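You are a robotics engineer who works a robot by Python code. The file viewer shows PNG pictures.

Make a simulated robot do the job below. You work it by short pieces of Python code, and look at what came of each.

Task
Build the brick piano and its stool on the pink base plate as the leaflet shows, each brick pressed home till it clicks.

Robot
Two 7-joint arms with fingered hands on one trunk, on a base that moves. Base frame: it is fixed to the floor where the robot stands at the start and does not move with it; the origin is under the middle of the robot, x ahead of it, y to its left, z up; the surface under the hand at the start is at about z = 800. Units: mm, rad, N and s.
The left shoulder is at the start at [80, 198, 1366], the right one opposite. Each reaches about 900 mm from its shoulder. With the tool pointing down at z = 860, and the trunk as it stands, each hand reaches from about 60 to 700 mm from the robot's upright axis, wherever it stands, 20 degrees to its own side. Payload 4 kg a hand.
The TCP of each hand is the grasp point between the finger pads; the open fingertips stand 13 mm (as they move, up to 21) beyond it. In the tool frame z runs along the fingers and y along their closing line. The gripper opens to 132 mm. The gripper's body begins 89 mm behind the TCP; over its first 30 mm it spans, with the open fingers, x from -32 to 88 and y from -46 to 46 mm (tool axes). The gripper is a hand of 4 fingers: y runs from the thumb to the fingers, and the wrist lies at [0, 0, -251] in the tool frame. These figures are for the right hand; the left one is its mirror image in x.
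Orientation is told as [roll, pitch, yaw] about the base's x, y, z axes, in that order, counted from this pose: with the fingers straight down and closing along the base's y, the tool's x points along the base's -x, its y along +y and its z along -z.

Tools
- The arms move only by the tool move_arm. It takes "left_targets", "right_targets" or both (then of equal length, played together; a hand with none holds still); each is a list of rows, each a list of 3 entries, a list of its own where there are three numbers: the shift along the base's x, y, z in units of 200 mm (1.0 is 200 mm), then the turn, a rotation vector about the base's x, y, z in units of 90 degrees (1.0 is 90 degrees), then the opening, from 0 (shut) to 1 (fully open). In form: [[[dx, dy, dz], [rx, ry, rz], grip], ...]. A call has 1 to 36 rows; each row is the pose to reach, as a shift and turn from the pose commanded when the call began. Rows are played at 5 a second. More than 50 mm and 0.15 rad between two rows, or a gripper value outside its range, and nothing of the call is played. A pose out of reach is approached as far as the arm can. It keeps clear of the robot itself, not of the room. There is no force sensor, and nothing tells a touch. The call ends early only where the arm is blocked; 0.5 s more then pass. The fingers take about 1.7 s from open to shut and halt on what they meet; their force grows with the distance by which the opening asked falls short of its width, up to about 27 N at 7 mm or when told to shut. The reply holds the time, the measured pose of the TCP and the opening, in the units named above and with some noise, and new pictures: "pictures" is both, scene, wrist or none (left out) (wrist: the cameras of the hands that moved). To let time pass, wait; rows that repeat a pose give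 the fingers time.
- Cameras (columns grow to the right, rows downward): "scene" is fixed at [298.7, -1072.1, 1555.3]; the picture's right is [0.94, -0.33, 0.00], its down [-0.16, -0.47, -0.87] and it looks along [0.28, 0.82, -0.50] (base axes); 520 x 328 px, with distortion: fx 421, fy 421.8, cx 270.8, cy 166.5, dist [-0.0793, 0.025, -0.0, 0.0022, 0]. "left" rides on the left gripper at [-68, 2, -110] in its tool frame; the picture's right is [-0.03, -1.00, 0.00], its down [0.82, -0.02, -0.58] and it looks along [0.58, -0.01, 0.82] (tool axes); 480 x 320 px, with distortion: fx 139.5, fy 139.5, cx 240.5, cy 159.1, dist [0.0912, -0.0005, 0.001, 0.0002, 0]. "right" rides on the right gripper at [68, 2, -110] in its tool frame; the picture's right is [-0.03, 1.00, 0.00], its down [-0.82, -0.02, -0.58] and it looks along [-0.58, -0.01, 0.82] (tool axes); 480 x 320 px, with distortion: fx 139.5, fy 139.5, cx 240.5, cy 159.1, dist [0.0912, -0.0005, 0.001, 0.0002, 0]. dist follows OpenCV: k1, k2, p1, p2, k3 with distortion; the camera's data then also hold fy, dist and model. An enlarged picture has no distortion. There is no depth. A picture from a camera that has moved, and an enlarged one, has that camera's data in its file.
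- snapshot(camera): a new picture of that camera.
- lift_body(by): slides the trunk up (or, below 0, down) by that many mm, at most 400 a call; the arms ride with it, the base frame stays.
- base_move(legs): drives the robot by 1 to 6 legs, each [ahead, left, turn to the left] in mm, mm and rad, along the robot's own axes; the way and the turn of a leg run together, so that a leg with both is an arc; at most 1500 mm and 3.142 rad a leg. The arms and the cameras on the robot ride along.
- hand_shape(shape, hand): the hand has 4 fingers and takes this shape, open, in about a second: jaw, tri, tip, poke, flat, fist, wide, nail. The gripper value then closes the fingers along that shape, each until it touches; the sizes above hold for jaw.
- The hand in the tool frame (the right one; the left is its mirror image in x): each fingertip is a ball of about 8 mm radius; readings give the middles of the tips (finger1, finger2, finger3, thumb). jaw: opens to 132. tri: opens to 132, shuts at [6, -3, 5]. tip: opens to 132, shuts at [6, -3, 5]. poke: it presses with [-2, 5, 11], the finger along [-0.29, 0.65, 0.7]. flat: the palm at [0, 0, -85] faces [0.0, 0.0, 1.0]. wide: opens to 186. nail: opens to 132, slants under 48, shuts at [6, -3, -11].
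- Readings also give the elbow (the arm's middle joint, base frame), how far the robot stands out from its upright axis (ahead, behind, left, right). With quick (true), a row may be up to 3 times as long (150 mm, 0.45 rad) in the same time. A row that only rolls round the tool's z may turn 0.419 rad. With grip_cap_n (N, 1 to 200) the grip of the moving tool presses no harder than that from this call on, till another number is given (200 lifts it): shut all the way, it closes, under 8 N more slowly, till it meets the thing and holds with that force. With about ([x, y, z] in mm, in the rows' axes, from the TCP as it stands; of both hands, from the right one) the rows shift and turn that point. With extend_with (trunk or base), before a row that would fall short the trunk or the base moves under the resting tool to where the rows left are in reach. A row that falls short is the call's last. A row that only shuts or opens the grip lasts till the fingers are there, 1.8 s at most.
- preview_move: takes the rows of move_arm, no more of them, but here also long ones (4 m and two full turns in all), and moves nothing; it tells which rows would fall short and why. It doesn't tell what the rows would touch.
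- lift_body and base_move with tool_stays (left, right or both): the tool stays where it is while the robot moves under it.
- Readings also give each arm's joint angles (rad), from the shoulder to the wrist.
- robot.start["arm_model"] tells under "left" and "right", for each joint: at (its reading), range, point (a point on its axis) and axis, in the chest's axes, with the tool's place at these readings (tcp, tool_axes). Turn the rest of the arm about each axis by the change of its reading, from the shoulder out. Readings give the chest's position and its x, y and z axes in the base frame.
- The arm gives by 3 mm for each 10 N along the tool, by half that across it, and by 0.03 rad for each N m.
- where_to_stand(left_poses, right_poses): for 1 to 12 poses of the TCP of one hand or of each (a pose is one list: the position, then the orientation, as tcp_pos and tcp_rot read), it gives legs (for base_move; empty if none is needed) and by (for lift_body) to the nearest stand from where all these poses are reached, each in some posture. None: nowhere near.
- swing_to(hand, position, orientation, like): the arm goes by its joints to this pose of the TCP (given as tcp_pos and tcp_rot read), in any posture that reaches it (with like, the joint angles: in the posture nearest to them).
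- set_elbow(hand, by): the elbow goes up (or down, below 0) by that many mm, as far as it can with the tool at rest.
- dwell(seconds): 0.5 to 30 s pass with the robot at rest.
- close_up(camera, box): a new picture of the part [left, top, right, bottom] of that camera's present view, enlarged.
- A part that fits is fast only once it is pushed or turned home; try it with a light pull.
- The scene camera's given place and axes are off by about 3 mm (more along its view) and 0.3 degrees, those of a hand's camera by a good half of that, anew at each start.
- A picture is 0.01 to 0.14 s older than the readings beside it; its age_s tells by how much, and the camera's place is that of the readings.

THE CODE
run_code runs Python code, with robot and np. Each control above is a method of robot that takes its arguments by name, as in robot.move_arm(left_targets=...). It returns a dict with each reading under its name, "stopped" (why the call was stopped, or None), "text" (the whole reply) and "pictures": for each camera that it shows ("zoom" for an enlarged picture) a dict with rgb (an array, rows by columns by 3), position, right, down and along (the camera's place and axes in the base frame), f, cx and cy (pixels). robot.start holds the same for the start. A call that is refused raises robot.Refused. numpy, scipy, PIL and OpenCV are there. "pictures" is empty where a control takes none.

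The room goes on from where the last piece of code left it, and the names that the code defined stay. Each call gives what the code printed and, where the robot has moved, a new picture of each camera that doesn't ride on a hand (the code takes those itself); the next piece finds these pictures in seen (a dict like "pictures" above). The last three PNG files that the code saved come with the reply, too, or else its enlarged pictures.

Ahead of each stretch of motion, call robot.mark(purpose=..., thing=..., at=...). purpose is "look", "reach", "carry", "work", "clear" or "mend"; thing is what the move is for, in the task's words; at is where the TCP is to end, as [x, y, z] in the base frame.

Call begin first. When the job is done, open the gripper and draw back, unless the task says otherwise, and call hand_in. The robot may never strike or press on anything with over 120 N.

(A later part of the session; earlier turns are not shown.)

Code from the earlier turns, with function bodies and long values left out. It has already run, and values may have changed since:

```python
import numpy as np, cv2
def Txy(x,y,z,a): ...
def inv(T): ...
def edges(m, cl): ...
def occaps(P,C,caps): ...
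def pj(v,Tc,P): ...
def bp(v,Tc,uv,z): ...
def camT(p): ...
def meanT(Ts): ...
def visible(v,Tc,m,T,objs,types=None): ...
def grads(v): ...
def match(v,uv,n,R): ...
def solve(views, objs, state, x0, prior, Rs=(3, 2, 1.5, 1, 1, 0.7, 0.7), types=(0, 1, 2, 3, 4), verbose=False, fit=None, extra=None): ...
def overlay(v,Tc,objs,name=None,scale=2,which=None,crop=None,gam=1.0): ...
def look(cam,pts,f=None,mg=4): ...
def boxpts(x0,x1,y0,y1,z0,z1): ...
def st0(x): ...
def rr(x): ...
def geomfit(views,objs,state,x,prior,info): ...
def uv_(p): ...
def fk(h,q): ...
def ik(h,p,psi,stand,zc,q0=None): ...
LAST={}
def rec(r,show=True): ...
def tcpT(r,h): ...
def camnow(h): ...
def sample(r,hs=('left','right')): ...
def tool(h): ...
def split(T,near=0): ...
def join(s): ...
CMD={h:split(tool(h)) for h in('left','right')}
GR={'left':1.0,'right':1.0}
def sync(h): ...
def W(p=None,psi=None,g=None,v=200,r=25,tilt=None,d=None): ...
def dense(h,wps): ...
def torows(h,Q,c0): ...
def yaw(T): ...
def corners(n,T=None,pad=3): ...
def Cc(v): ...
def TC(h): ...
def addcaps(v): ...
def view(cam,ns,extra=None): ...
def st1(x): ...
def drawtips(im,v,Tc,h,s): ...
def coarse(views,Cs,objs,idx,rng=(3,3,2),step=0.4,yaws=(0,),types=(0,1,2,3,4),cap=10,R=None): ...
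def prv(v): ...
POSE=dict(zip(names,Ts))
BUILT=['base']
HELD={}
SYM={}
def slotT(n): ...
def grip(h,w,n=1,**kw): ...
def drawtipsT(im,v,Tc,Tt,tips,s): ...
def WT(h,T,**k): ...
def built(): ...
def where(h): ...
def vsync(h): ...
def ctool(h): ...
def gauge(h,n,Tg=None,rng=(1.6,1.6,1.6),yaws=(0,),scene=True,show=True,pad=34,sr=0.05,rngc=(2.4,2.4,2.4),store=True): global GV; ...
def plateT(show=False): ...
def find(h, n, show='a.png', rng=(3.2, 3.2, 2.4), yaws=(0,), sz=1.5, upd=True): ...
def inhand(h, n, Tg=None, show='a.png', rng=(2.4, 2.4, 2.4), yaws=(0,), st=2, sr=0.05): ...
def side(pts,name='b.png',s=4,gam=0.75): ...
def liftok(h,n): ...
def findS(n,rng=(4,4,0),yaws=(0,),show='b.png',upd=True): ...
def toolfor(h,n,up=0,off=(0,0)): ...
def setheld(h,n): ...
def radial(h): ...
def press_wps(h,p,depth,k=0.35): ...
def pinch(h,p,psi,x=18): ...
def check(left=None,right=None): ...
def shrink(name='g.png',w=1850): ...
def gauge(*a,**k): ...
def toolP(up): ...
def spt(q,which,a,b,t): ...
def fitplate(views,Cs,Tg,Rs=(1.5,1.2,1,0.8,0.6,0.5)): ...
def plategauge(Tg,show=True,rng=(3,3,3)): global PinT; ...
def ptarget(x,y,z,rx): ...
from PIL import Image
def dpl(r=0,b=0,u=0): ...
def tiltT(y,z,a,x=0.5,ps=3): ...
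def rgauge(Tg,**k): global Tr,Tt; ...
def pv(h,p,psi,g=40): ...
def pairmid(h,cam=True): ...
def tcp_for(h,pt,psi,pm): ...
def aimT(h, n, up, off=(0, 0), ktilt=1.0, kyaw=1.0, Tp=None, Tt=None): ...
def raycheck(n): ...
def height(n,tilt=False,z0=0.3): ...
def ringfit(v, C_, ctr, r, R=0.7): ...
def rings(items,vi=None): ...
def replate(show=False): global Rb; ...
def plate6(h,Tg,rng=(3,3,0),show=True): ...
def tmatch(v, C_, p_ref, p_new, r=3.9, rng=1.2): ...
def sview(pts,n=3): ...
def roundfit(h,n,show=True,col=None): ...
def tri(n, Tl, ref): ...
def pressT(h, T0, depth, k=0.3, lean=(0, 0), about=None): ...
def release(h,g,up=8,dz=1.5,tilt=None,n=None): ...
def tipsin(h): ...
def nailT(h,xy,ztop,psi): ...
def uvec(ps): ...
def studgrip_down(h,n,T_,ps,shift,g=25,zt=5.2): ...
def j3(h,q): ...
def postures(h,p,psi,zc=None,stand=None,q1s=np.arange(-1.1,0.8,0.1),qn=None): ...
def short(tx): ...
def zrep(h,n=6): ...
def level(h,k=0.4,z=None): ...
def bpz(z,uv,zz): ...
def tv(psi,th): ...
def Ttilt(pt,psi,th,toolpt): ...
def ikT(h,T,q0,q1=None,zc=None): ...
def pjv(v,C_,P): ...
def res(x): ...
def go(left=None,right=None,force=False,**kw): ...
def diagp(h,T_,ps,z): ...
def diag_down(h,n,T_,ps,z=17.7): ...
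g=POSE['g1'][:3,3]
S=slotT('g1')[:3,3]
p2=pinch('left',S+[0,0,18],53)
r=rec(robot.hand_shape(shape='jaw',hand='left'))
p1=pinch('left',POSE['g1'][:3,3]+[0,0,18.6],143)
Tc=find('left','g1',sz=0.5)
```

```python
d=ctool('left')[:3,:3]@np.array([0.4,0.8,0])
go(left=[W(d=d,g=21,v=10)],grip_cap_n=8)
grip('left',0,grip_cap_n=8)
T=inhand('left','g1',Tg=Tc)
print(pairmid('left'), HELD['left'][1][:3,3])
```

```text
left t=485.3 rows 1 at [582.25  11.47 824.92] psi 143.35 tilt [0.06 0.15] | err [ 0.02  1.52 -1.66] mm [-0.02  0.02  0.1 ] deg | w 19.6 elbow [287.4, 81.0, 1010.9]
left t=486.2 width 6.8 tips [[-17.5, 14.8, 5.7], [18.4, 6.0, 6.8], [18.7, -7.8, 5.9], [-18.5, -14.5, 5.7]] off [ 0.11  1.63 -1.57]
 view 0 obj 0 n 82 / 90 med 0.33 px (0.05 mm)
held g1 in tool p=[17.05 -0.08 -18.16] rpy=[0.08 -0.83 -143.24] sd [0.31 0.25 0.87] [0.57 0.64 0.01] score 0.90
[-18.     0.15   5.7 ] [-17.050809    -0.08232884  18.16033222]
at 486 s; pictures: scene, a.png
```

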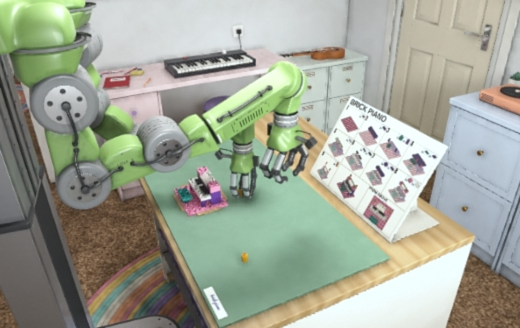

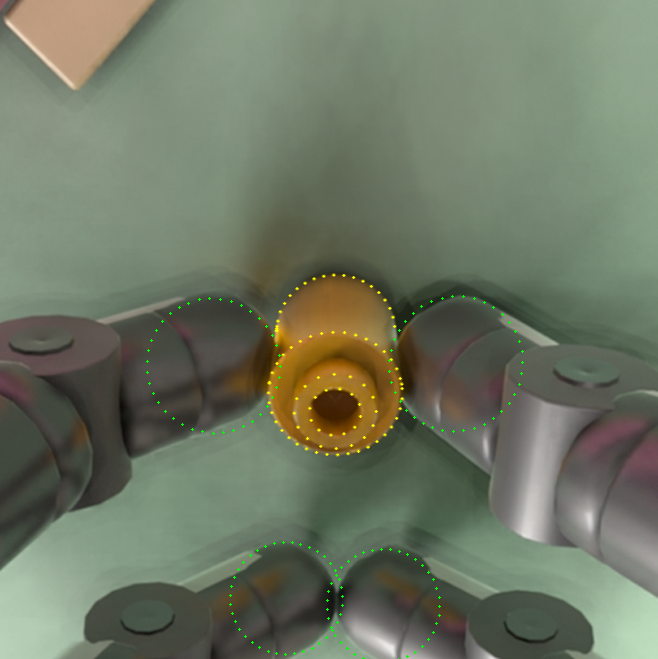

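```python
SYM['g1']=-8
level('left',k=0.5)
Tt=toolfor('left','g1',up=9.5); s=split(Tt,np.radians(53)); print(np.round(s[:3],1),np.degrees(s[3:]))
assert abs(np.degrees(s[5])-53)<3
robot.mark(purpose='carry', thing='gold 1x1 round brick', at=[float(v) for v in toolfor('left','g1')[:3,3]])
c=CMD['left'][:3].copy()
go(left=[W([c[0],c[1],880],v=150,r=20),W([c[0]-25,c[1]+18,925],psi=128,r=25),W([s[0]+8,s[1]-6,925],psi=56,r=12),WT('left',Tt,v=60,near=np.radians(53))])
inhand('left','g1')
gauge('left','g1')
```

```text
[468.1  97.2 906. ] [ 0.41491763  0.04245529 53.33927427]
left t=489.6 rows 15 at [468.82  96.34 904.55] psi 53.12 tilt [0.26 0.01] | err [ 0.76 -0.86 -1.41] mm [-0.15 -0.04 -0.22] deg | w 6.8 elbow [169.4, 109.2, 1076.6]
 view 0 obj 0 n 73 / 77 med 0.27 px (0.04 mm)
held g1 in tool p=[16.86 0.20 -17.93] rpy=[0.26 -0.36 -143.24] sd [0.33 0.29 0.97] [0.63 0.64 0.01] score 0.91
GAUGE g1 off slot (right,back,up): p=[0.25 0.07 9.18] rpy=[-0.04 -0.23 -0.22] sd [0.32 0.28 0.89] [0.62 0.63 0.01] score 0.89
    [('left', 75, 78, 0.05), ('scene', 8, 12, 0.25)] scene shift [-0.14 -0.13 -0.01]
    vision - cmd [ 0.38 -0.13 -0.56] [-0.22  0.1  -0.25]
    in tool p=[16.88 0.16 -17.85] rpy=[0.13 -0.42 -143.21]
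at 490 s; pictures: scene, a.png, g.png
```

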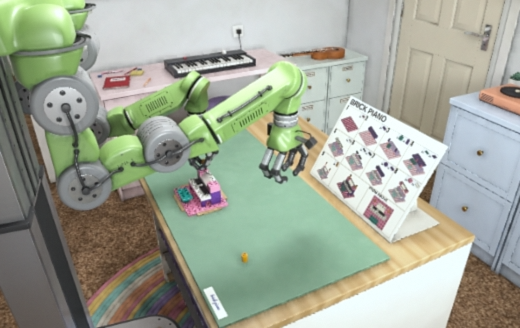

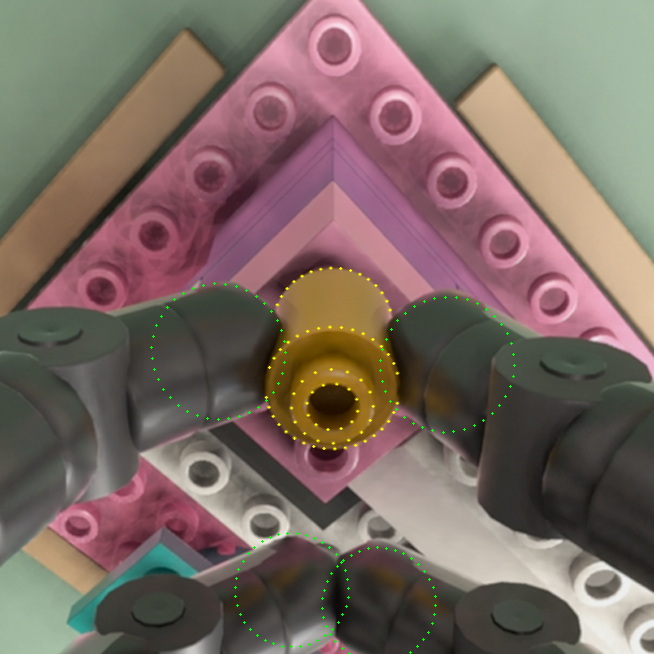

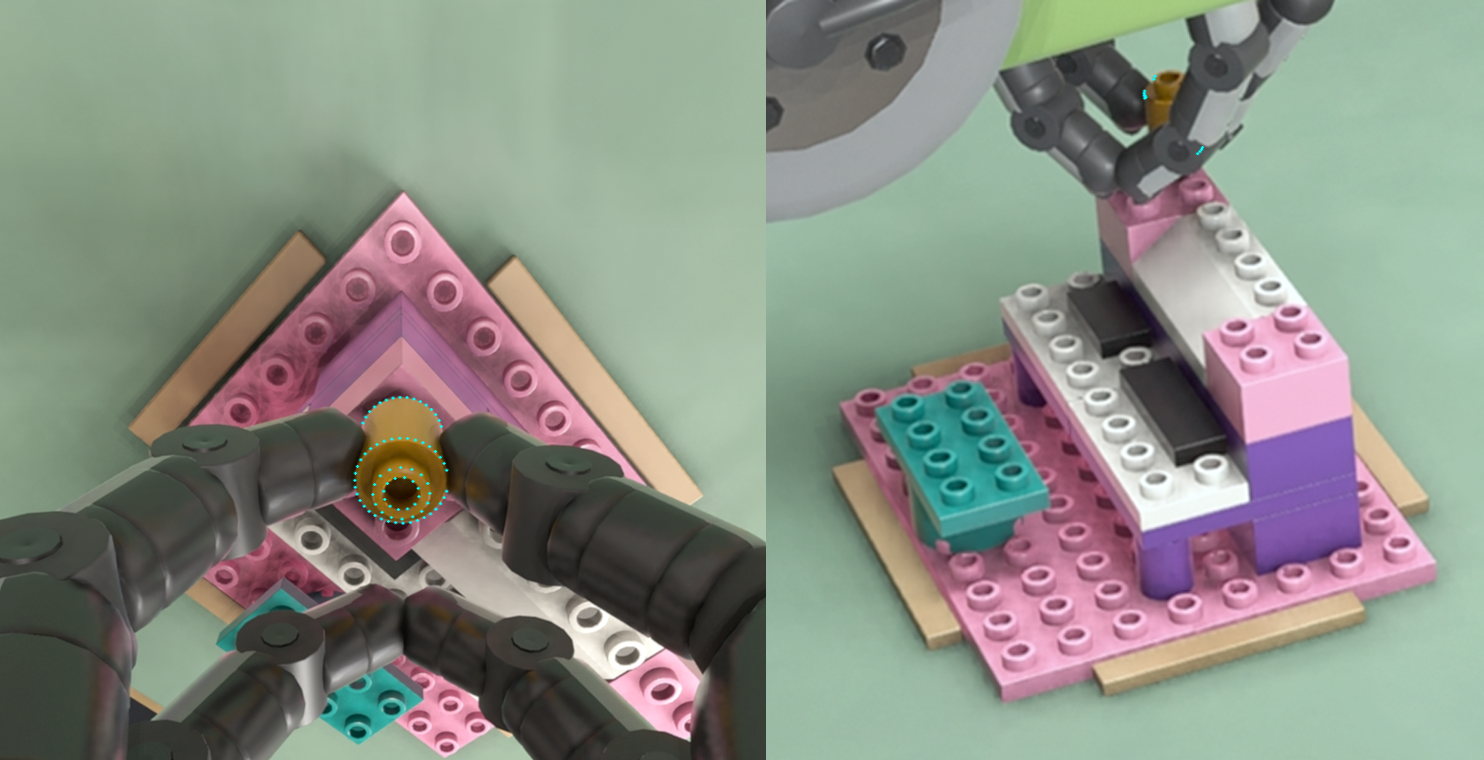

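```python
go(left=[WT('left',aimT('left','g1',5.2,ktilt=0.5),v=20)])
gauge('left','g1')
```

```text
left t=490.3 rows 2 at [469.06  98.45 901.34] psi 53.16 tilt [0.44 0.11] | err [ 0.73  1.18 -0.04] mm [ 0.14 -0.03  0.07] deg | w 6.8 elbow [169.0, 110.0, 1072.6]
GAUGE g1 off slot (right,back,up): p=[-0.83 0.62 5.68] rpy=[-0.01 -0.13 -0.15] sd [0.32 0.28 0.87] [0.64 0.64 0.01] score 0.87
    [('left', 75, 80, 0.05), ('scene', 6, 13, 0.12)] scene shift [-0.13 -0.12 -0.01]
    vision - cmd [0.55 0.94 0.55] [-0.03 -0.05  0.11]
    in tool p=[16.82 0.17 -17.93] rpy=[0.10 -0.41 -143.25]
at 490 s; pictures: scene, g.png
```

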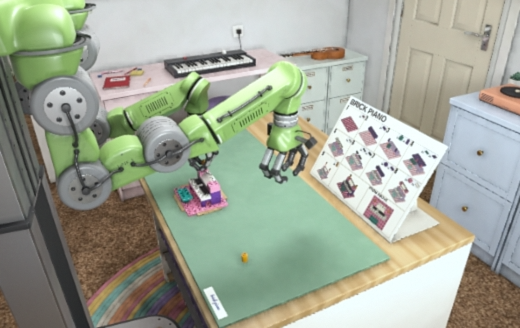

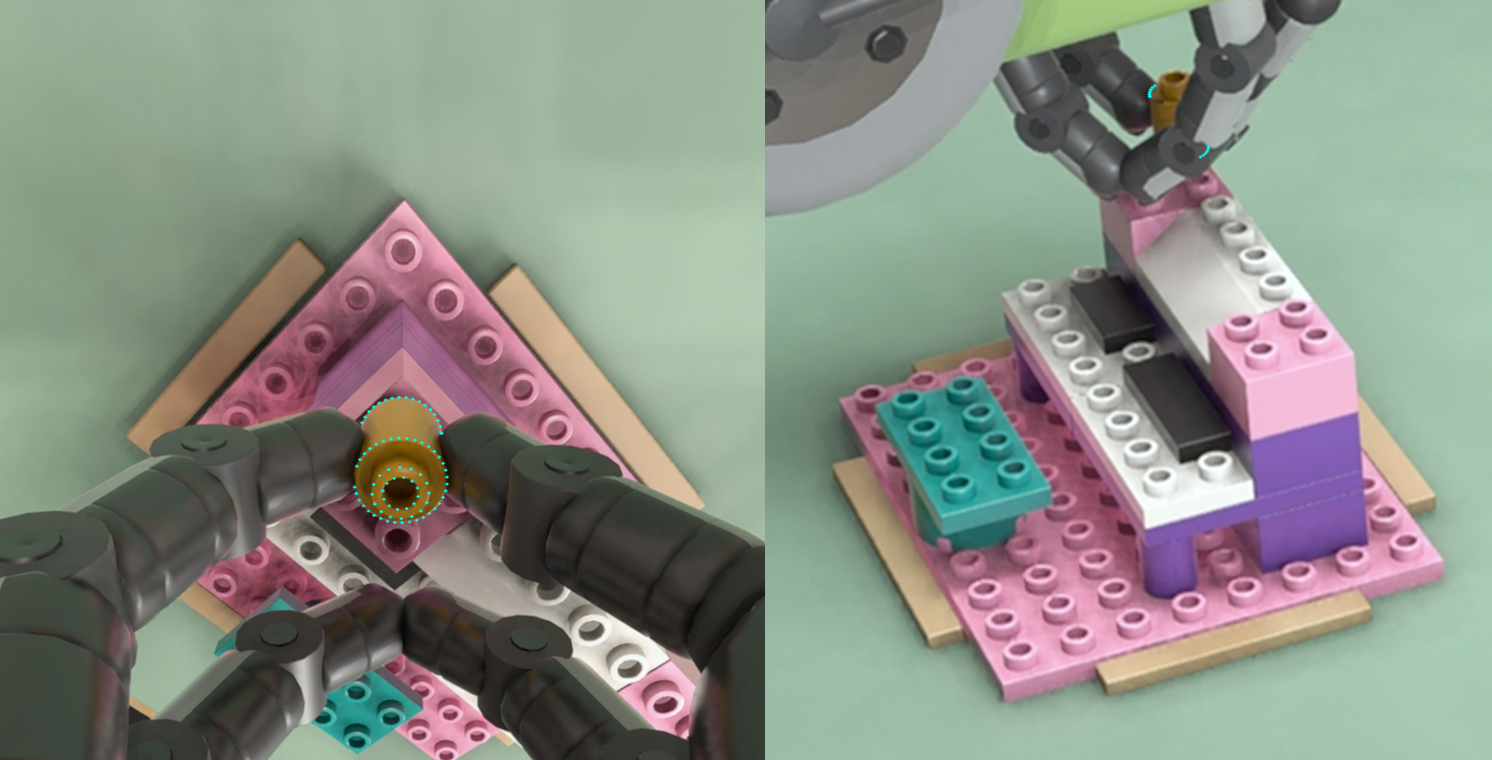

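```python
go(left=[WT('left',aimT('left','g1',4.7,ktilt=0.0),v=10)])
gauge('left','g1')
```

```text
left t=490.8 rows 1 at [468.74  95.29 900.61] psi 53.24 tilt [0.44 0.06] | err [ 0.36 -2.01 -0.36] mm [ 0.17 -0.03  0.05] deg | w 6.8 elbow [165.7, 114.6, 1072.9]
GAUGE g1 off slot (right,back,up): p=[0.47 -0.06 5.00] rpy=[0.01 -0.16 -0.11] sd [0.3  0.27 0.8 ] [0.61 0.62 0.01] score 0.94
    [('left', 73, 76, 0.05), ('scene', 8, 10, 0.04)] scene shift [-0.14 -0.13 -0.01]
    vision - cmd [-0.01 -0.55  0.05] [ 0.02  0.02 -0.03]
    in tool p=[16.89 0.20 -17.68] rpy=[0.14 -0.45 -143.18]
at 491 s; pictures: scene, g.png
```

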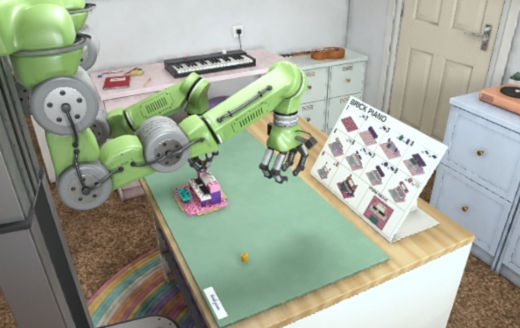

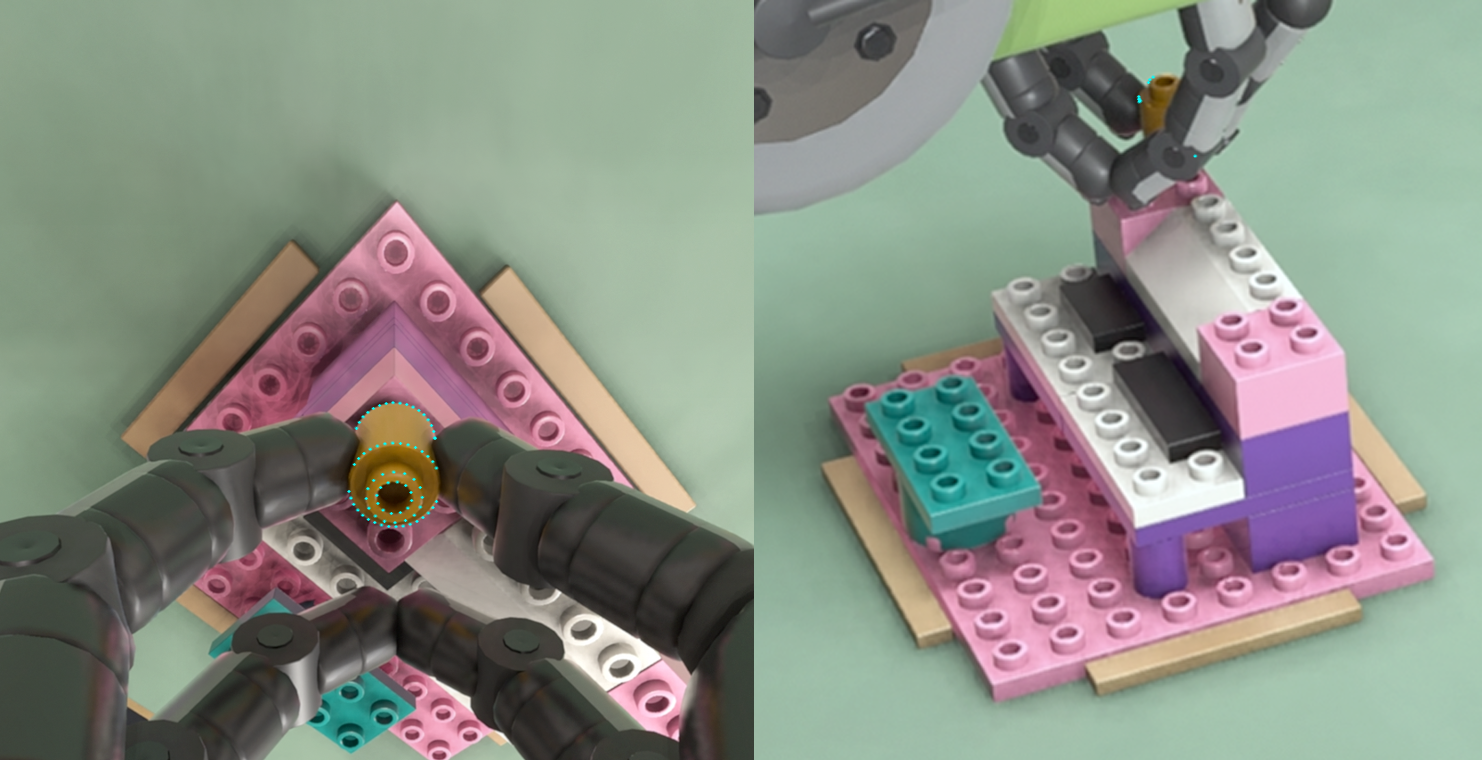

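```python
go(left=[W(d=dpl(-0.1,0.05,-3.0),v=10)])
gauge('left','g1')
Tr=roundfit('left','g1',col=[-0.1,-0.6,0.8])
```

```text
left t=491.4 rows 2 at [468.85  97.44 898.7 ] psi 53.10 tilt [0.47 0.08] | err [0.44 0.59 0.69] mm [ 0.18 -0.02 -0.08] deg | w 6.9 elbow [167.7, 111.0, 1069.2]
GAUGE g1 off slot (right,back,up): p=[0.00 -0.18 2.85] rpy=[-0.41 -0.64 -0.18] sd [0.32 0.28 0.85] [0.61 0.63 0.01] score 0.88
    [('left', 74, 76, 0.05), ('scene', 6, 11, 0.09)] scene shift [-0.14 -0.13 -0.01]
    vision - cmd [-0.21  0.56  0.69] [-0.01 -0.03 -0.01]
    in tool p=[16.70 0.10 -17.53] rpy=[-0.24 -0.97 -143.25]
ROUND g1 foot [-0.36 -0.21  2.84] top [-0.24 -0.03  2.84] lean(right,back) deg [0.3 0.5]
at 491 s; pictures: scene, g.png, a.png
```

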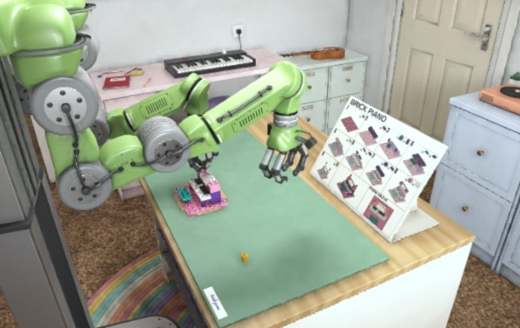

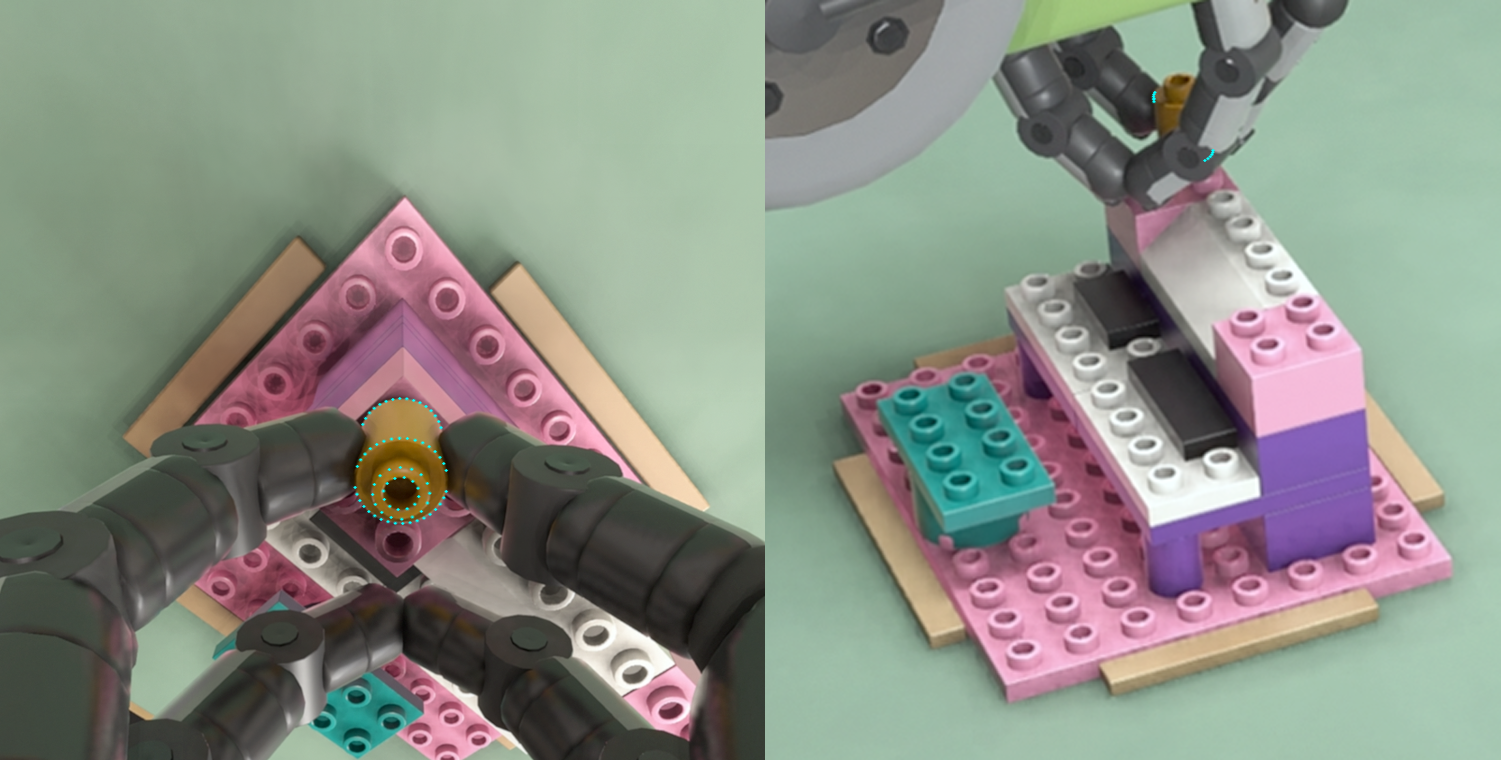

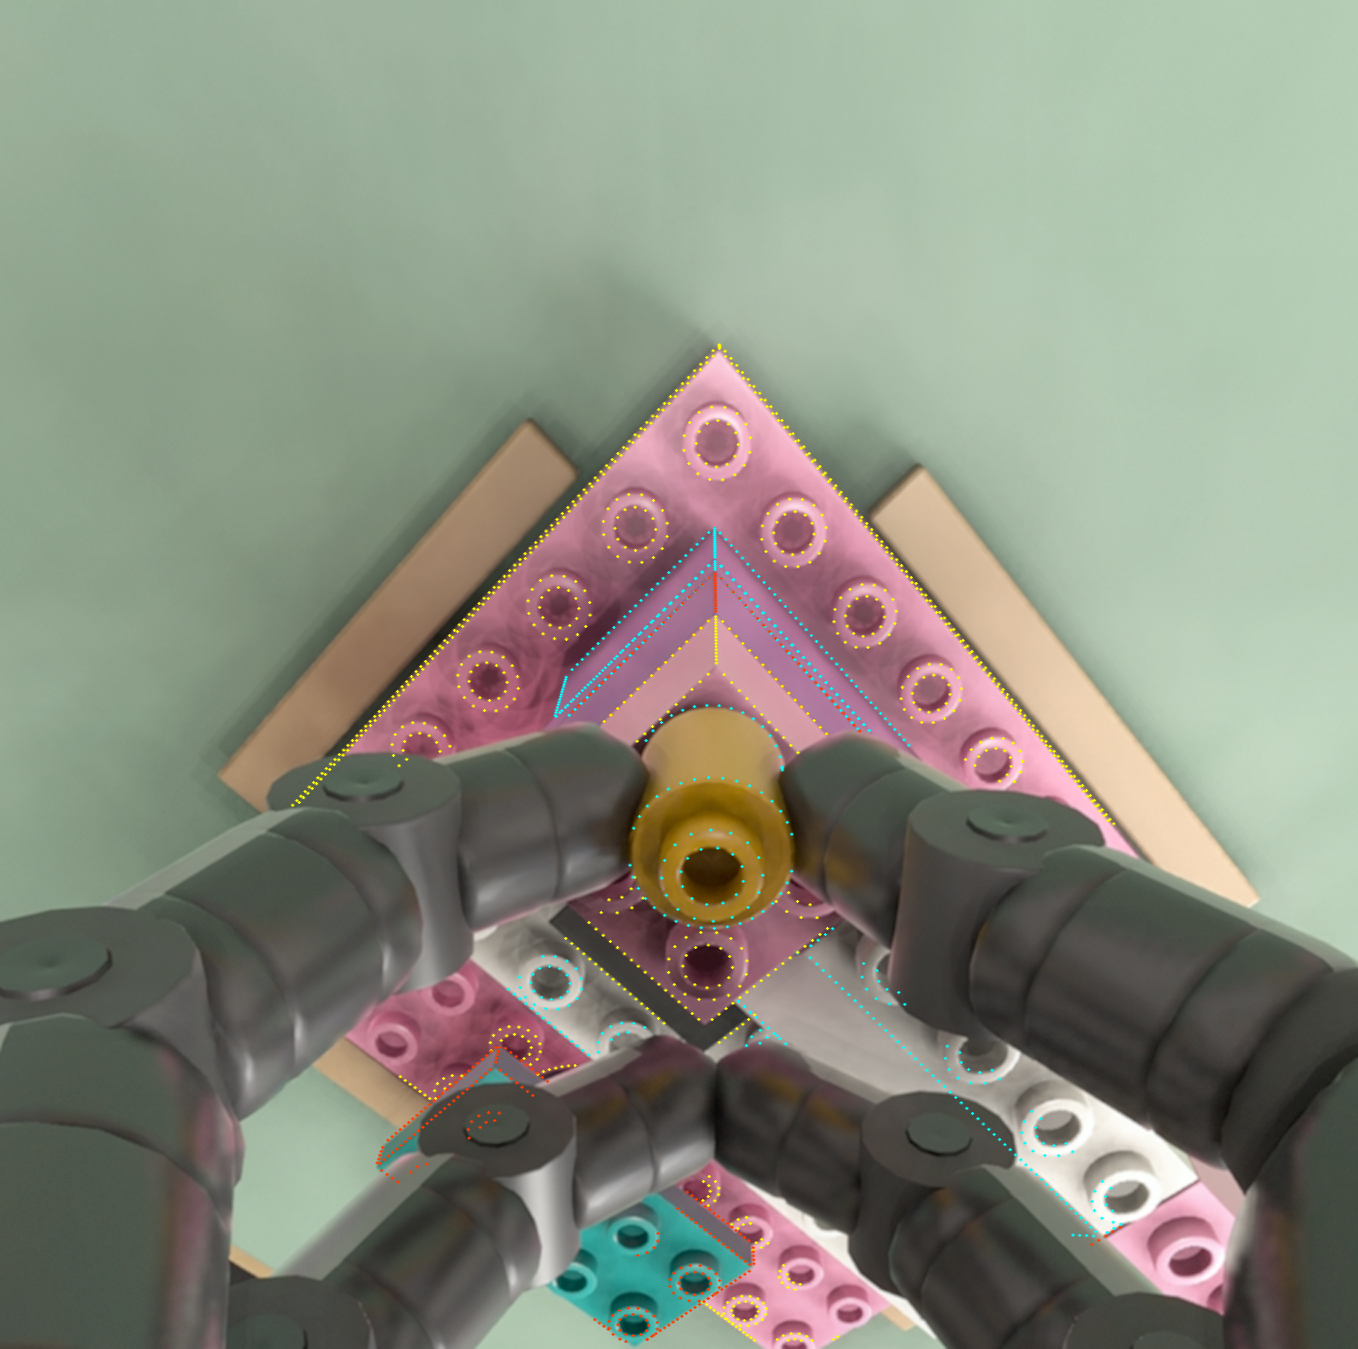

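```python
T0=ctool('left')
robot.mark(purpose='work', thing='gold 1x1 round brick', at=[float(v) for v in (T0[:3,3]-np.array([0,0,2.5]))])
go(left=[WT('left',pressT('left',T0,11.5,k=0.22),v=18)])
print(LAST['left_fingertips'])
gauge('left','g1',Tg=slotT('g1')@Txy(0,0,0.6,0),rng=(1.2,1.2,1.6),store=False)
Tr=roundfit('left','g1',col=[-0.1,-0.6,0.8])
```

```text
left t=492.6 rows 4 at [467.13  97.03 893.26] psi 53.14 tilt [ 0.79 -0.56] | err [ 1.45 -0.56  6.06] mm [ 0.5  -0.64 -0.02] deg | w 8.4 elbow [165.8, 109.5, 1069.0]
[[-18.0, 13.4, 3.3], [17.5, 5.1, 5.4], [17.4, -5.9, 4.1], [-17.7, -13.5, 4.5]]
GAUGE g1 off slot (right,back,up): p=[-0.41 0.17 0.22] rpy=[0.17 0.59 0.00] sd [0.37 0.28 0.87] [0.65 0.72 0.01] score 0.92
    [('left', 78, 83, 0.05)] scene shift [-0.13 -0.09 -0.01]
    vision - cmd [ 2.21 -0.33  5.41] [ 0.38 -0.69  0.02]
    in tool p=[17.39 0.07 -14.28] rpy=[-0.52 -0.05 -143.08]
ROUND g1 foot [-0.12 -0.1   0.22] top [-0.19  0.11  0.22] lean(right,back) deg [-0.2  0.6]
at 493 s; pictures: scene, g.png, a.png
```

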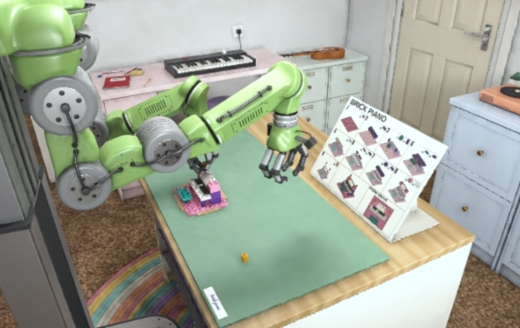

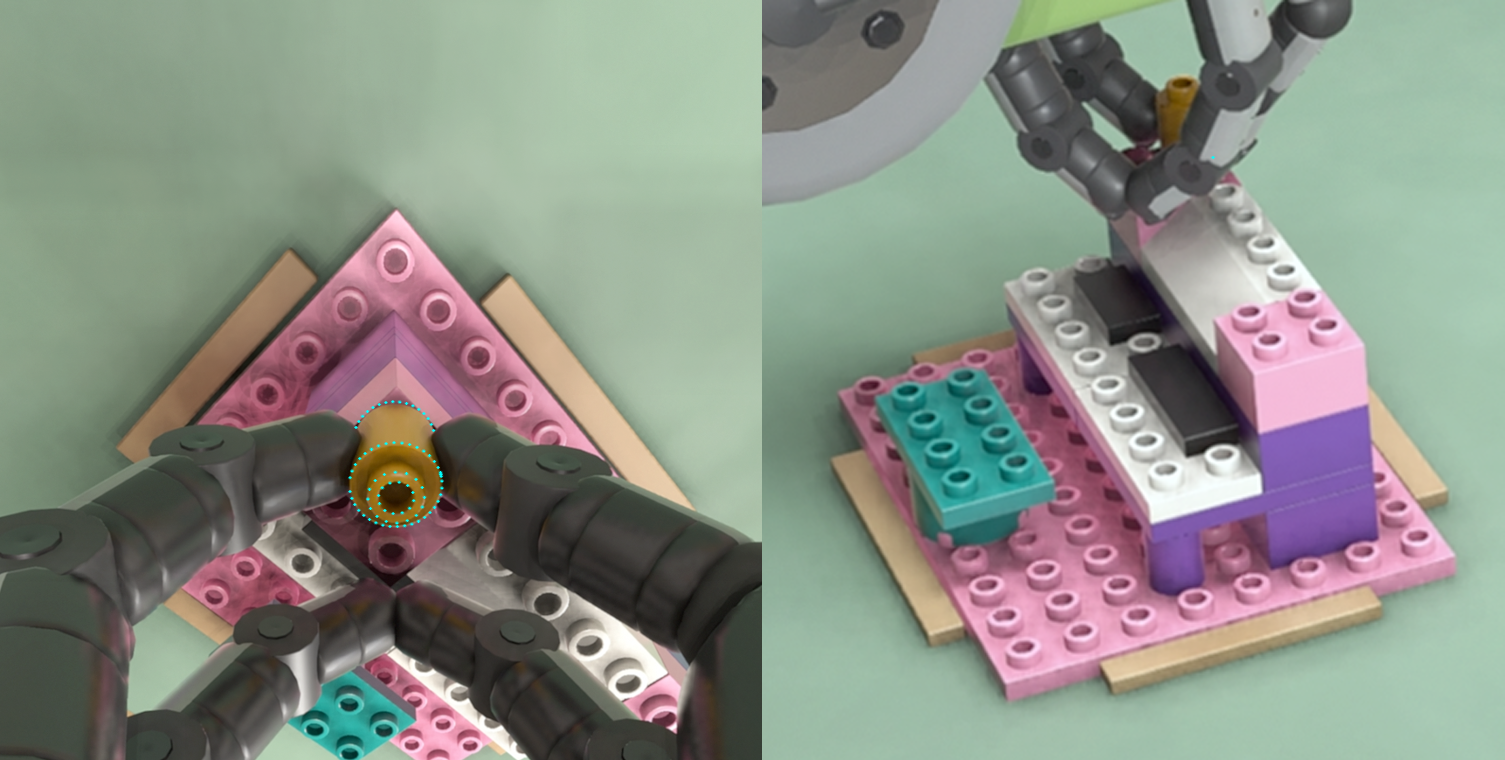

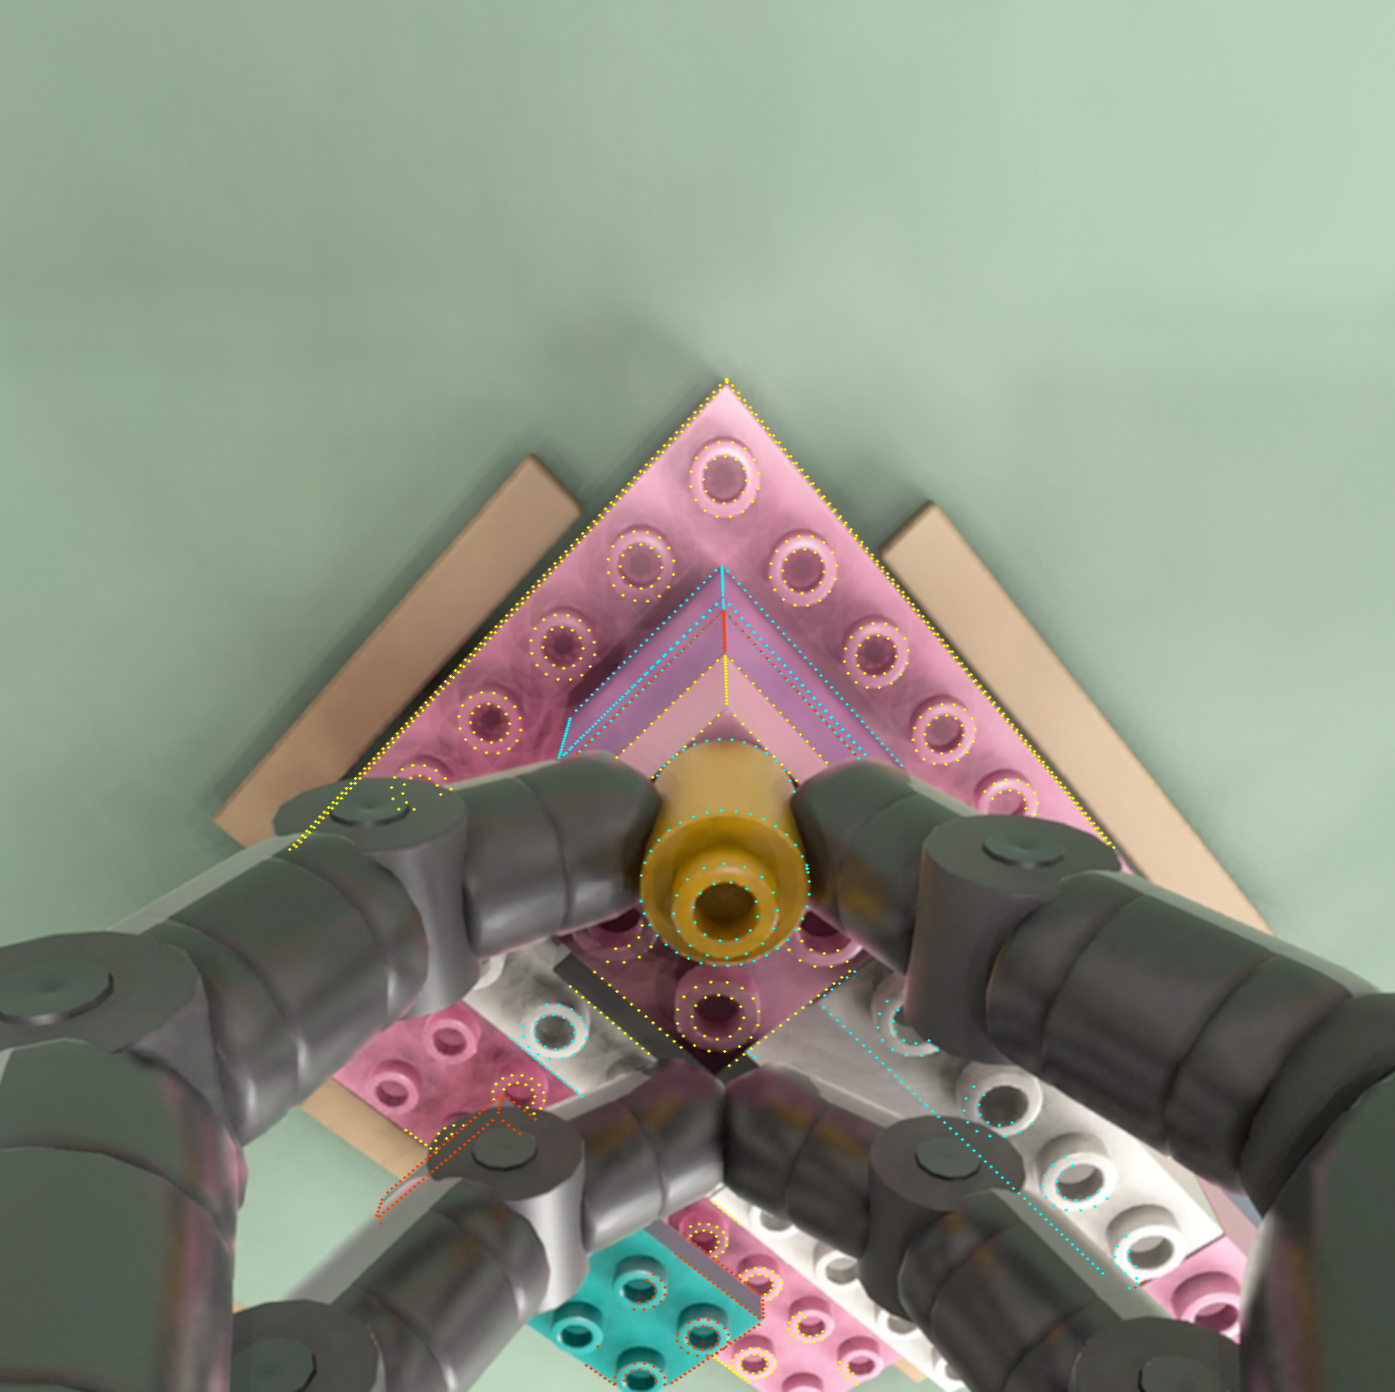

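```python
raycheck('g1'); height('g1')
for ref in ([40,24,74.7],[56,40,74.7],[40,40,74.7],[-8,40,74.7]):
    tri('g1',GV[2],ref)
Image.new('RGB',(4,4)).save('n.png')
```

```text
if centred: up -0.69, cross 0.15
HEIGHT g1 left+scene -0.16±0.19 | left -0.16±0.19 | scene 0.00±3.00
TRI dz -0.62 resid 0.09 ncc 0.90
   foot [-0.18 -0.04 -0.41]
TRI dz 0.27 resid 0.22 ncc 0.75
   foot [-0.51  0.26  0.48]
TRI dz -0.65 resid 0.07 ncc 0.91
   foot [-0.17 -0.05 -0.44]
TRI dz -0.70 resid 0.07 ncc 0.68
   foot [-0.15 -0.06 -0.49]
at 493 s; pictures: none, as the robot has not moved
```

```python
T0=ctool('left')
robot.mark(purpose='clear', thing='gold 1x1 round brick', at=[468.,97.,935.])
release('left',34,up=38,dz=1.0)
HELD['left']=None
replate()
gauge('left','g1',Tg=slotT('g1')@Txy(0,0,0.2,0),rng=(1.2,1.2,1.6),store=False)
raycheck('g1'); height('g1')
for ref in ([40,24,74.7],[40,40,74.7]): tri('g1',GV[2],ref)
```

```text
vision - cmd [ 2.21 -0.33  5.41] [ 0.38 -0.69  0.02]
left t=493.2 rows 1 at [467.53  96.47 893.84] psi 53.11 tilt [ 0.9  -0.73] | err [-0.36 -0.79  0.23] mm [ 0.24 -0.12 -0.05] deg | w 7.6 elbow [165.7, 110.4, 1066.4]
[[-17.5, 25.0, 5.3], [17.4, 25.6, 5.1], [17.7, -21.5, 4.4], [-18.1, -24.7, 5.2]]
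left t=496.5 rows 5 at [469.51  97.21 930.38] psi 53.11 tilt [ 0.77 -0.57] | err [ 1.62 -0.05 -1.24] mm [ 0.11  0.05 -0.05] deg | w 35.2 elbow [168.5, 110.3, 1088.8]
plate moved [0.09 0.04] deg -0.05 score 0.89 vs home p=[0.65 0.11 0.00] rpy=[0.00 0.00 -0.12]
GAUGE g1 off slot (right,back,up): p=[-0.08 -0.01 0.41] rpy=[-0.46 0.04 -0.00] sd [0.23 0.18 0.52] [0.56 0.65 0.01] score 0.96
    [('left', 131, 131, 0.06), ('scene', 60, 80, 0.25)] scene shift [-0.12 -0.13 -0.01]
    vision - cmd [ 0.57 -0.38 -1.32] [-0.02  0.13  0.  ]
    in tool p=[16.59 0.53 -51.74] rpy=[-0.95 -0.66 -143.11]
    if centred: up 0.26, cross 0.06
HEIGHT g1 left+scene 0.04±0.27 | left 0.04±0.29 | scene 0.51±0.69
TRI dz -2.11 resid 0.63 ncc 0.41
   foot [ 0.49 -0.54 -1.7 ]
TRI dz -2.40 resid 0.71 ncc 0.42
   foot [ 0.57 -0.61 -2.  ]
at 496 s; pictures: scene, g.png
```

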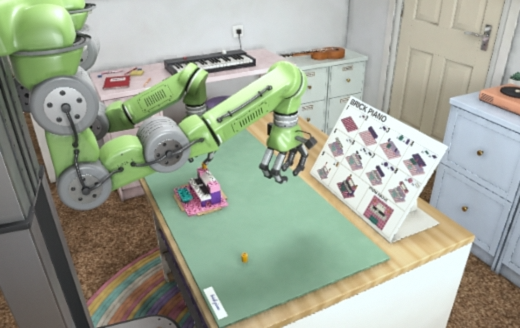

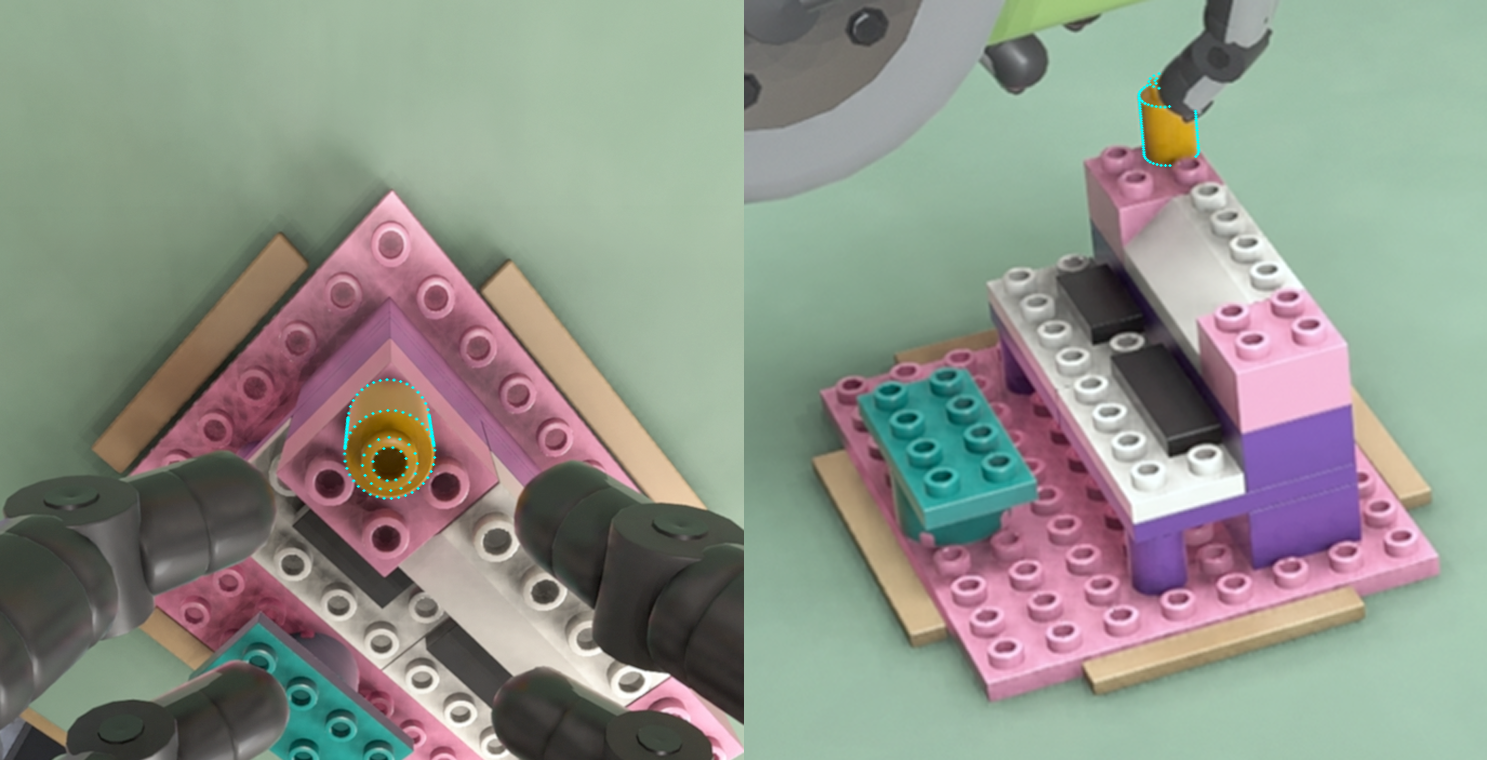

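```python
BUILT.append('g1'); print(np.round(POSE['g1'][:3,3],1)); POSE['g1']=slotT('g1')
g=POSE['g2'][:3,3]; S=slotT('g2')[:3,3]
q1=pinch('right',g+[0,0,18.6],143); q2=pinch('right',S+[0,0,18],143)
print(q1,q2,robot.start['left_tcp_pos'],robot.start['right_tcp_pos'])
for Lp,ps in (([520,310,980],53),([470,300,980],53),([560,300,960],53)):
    print(Lp,check([W([475,110,960]),W(Lp,psi=ps,tilt=[0,0])],[W([q1[0]+15,q1[1]+5,900],psi=143),W([q1[0],q1[1],850])]))
print(LAST['right joints allow a turn about the tool\'s z of'],LAST['right_joint angles'])
```

```text
[568.   21.7 808. ]
[ 486.78503022 -264.07492806  826.58522276] [479.74504693  10.90709402 896.38522276] [341.4, 185.1, 1012.1] [569.9, -189.0, 1012.8]
[520, 310, 980] (False, "left hand would fall short: row 9, 10, 11, 12, 13, 14, 15, 16, 17, 18, 19, 20, 21, 22, 23, 24 (row 9: the arm would meet the robot's body; short by 15.0 mm and 0.0 rad; another posture of the arm reaches the last pose; with extend_with the robot looks for a place from which the rows are in reach)\nleft fingertips at the last pose, as now bent (base frame): [[510.0, 339.0, 975.0], [488.0, 310.0, 974.0], [529.0, 280.0, 974.0], [550.0, 309.0, 975.0]]\nright fingertips at the last pose, as now bent (base frame): [[489.0, -291.0, 862.0], [460.0, -270.0, 861.0], [485.0, -236.0, 861.0], [514.0, -258.0, 862.0]]")
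[470, 300, 980] (False, "left hand would fall short: row 9, 10, 11, 12, 13, 14, 15, 16, 17, 18, 19, 20, 21, 22, 23, 24 (row 9: the arm would meet the robot's body; short by 14.0 mm and 0.0 rad; the last pose is in reach with the trunk moved by 50.0 mm; with extend_with the robot looks for a place from which the rows are in reach)\nleft fingertips at the last pose, as now bent (base frame): [[460.0, 329.0, 975.0], [438.0, 300.0, 974.0], [479.0, 270.0, 974.0], [500.0, 299.0, 975.0]]\nright fingertips at the last pose, as now bent (base frame): [[489.0, -291.0, 862.0], [460.0, -270.0, 861.0], [485.0, -236.0, 861.0], [514.0, -258.0, 862.0]]")
[560, 300, 960] (False, "left hand would fall short: row 9, 10, 11, 12, 13, 14, 15, 16, 17, 18, 19, 20, 21, 22, 23, 24 (row 9: the arm would meet the robot's body; short by 10.0 mm and 0.0 rad; another posture of the arm reaches the last pose; with extend_with the robot looks for a place from which the rows are in reach)\nleft fingertips at the last pose, as now bent (base frame): [[550.0, 329.0, 955.0], [528.0, 300.0, 954.0], [569.0, 270.0, 954.0], [590.0, 299.0, 955.0]]\nright fingertips at the last pose, as now bent (base frame): [[489.0, -291.0, 862.0], [460.0, -270.0, 861.0], [485.0, -236.0, 861.0], [514.0, -258.0, 862.0]]")
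[4.538, -1.571] [-0.141, -0.009, 1.566, 0.422, 2.066, 2.618, -1.45]
at 496 s; pictures: scene
```

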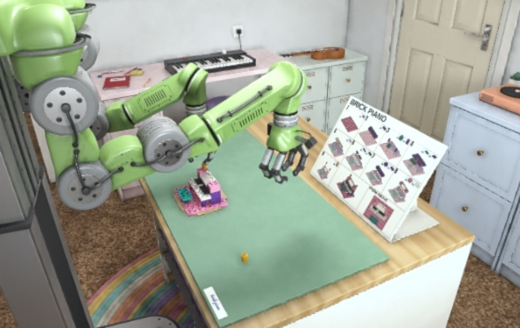

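```python
LW=[W([490,100,952],r=20),W([610,150,950],tilt=[0,0],r=60),W([645,290,935],psi=60,g=60)]
RW=[W([q1[0]+15,q1[1]+5,900],psi=143,r=30),W([q1[0],q1[1],850])]
print(check(LW,RW))
print(check(None,[W([q1[0]+15,q1[1]+5,900],psi=143,r=30),W(q1),W([q1[0],q1[1],900]),W([q2[0]+2,q2[1]-40,925]),W(q2+[0,0,25]),W(q2-[0,0,12]),W(q2+[0,0,50]),W([630,-215,990],psi=125)]))
```

```text
(True, 'every row is in reach\nleft fingertips at the last pose, as now bent (base frame): [[631.0, 318.0, 930.0], [613.0, 287.0, 929.0], [658.0, 261.0, 929.0], [675.0, 293.0, 930.0]]\nright fingertips at the last pose, as now bent (base frame): [[489.0, -291.0, 862.0], [460.0, -270.0, 861.0], [485.0, -236.0, 861.0], [514.0, -258.0, 862.0]]')
(False, 'right hand would fall short: row 15 (row 15: the arm would meet the other arm; short by 27.0 mm and 0.0 rad; another posture of the arm reaches the last pose; with extend_with the robot looks for a place from which the rows are in reach)\nright fingertips at the last pose, as now bent (base frame): [[623.0, -241.0, 1002.0], [603.0, -212.0, 1001.0], [637.0, -188.0, 1001.0], [658.0, -217.0, 1002.0]]')
at 496 s; pictures: scene
```

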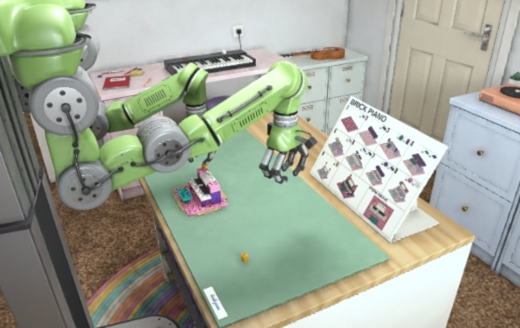

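```python
p=seen['scene'] if 'scene' in seen else robot.snapshot(camera='scene')['pictures']['scene']
def onplane(u,v,z):
    d=np.array(p['along'])+np.array(p['right'])*(u-p['cx'])/p['f']+np.array(p['down'])*(v-p['cy'])/p['f']; o=np.array(p['position']); return o+d*(z-o[2])/d[2]
for uv in ((310,173),(391,241),(438,224),(475,237),(240,112),(150,195)): print(uv,np.round(onplane(*uv,806)))
```

```text
(310, 173) [844.  81. 806.]
(391, 241) [ 906. -328.  806.]
(438, 224) [1077. -307.  806.]
(475, 237) [1136. -390.  806.]
(240, 112) [763. 700. 806.]
(150, 195) [303. 122. 806.]
at 496 s; pictures: none, as the robot has not moved
```

```python
robot.mark(purpose='reach', thing='gold 1x1 round brick', at=[float(v) for v in q1])
r=rec(robot.hand_shape(shape='jaw',hand='right')); GR['right']=1.0
RW=[W([q1[0]+15,q1[1]+5,895],psi=143,g=40,r=30,tilt=[0,0],v=130),W([q1[0],q1[1],850],g=30,v=80)]
go(left=LW,right=RW,grip_cap_n=200)
print(LAST['right_fingertips'])
Tc=find('right','g2')
```

```text
left t=500.6 rows 11 at [646.69 288.96 935.34] psi 60.18 tilt [0.02 0.11] | err [ 1.69 -1.04  0.34] mm [0.02 0.11 0.18] deg | w 59.5 elbow [359.5, 183.8, 1116.4]
right t=500.6 rows 11 at [ 487.42 -264.12  849.66] psi 142.69 tilt [0.39 0.39] | err [ 0.64 -0.05 -0.34] mm [ 0.39  0.39 -0.31] deg | w 30.8 elbow [182.5, -284.5, 1058.6]
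[[17.9, 22.3, 4.7], [-17.3, 23.6, 4.9], [-17.6, -23.2, 4.1], [18.1, -22.9, 4.8]]
 view 0 obj 0 n 131 / 132 med 0.22 px (0.04 mm)
found g2 p=[499.66 -273.75 807.88] rpy=[0.00 0.00 0.01] vs map [-1.5   1.15 -0.1 ] cmd-rep [-0.64  0.05  0.34] sd [0.26 0.22 0.85 0.  ] score 0.97
at 501 s; pictures: scene, a.png
```

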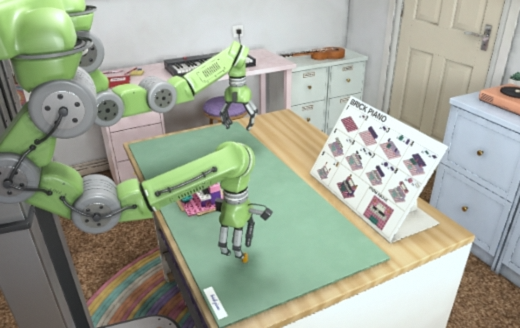

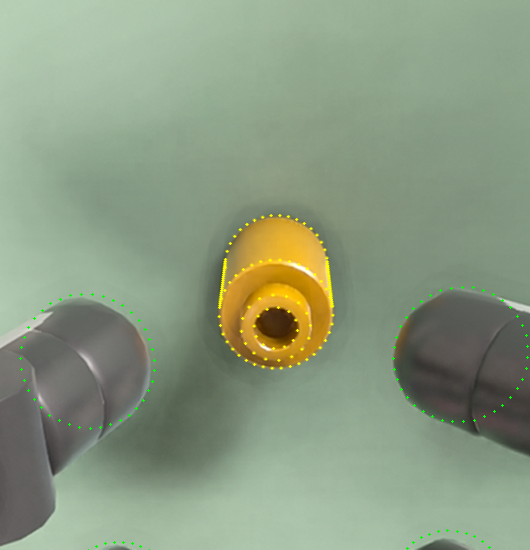

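```python
POSE['g2']=Tc.copy(); POSE['g2'][2,3]=807.95
q1=pinch('right',POSE['g2'][:3,3]+[0,0,19.0],np.degrees(CMD['right'][5]))
go(right=[W(q1,g=23,v=40)])
print(LAST['right_fingertips'], pairmid('right'))
Tc=find('right','g2',sz=0.5)
print('round in tool', (inv(ctool('right'))@Tc)[:3,3])
```

```text
right t=501.9 rows 4 at [ 486.53 -261.9   827.78] psi 142.97 tilt [0.22 0.23] | err [1.22 0.98 0.83] mm [0.03 0.03 0.12] deg | w 23.2 elbow [180.5, -284.0, 1049.1]
[[18.1, 19.6, 5.2], [-18.3, 19.0, 5.1], [-18.7, -18.5, 4.9], [18.0, -18.7, 5.3]] [18.05  0.45  5.25]
 view 0 obj 0 n 130 / 132 med 0.24 px (0.04 mm)
found g2 p=[499.37 -273.88 807.01] rpy=[0.00 0.00 0.01] vs map [-0.29 -0.13 -0.94] cmd-rep [-1.22 -0.98 -0.83] sd [0.16 0.13 0.41 0.  ] score 0.97
round in tool [17.94970435  0.30775896 19.84519962]
at 502 s; pictures: scene, a.png
```

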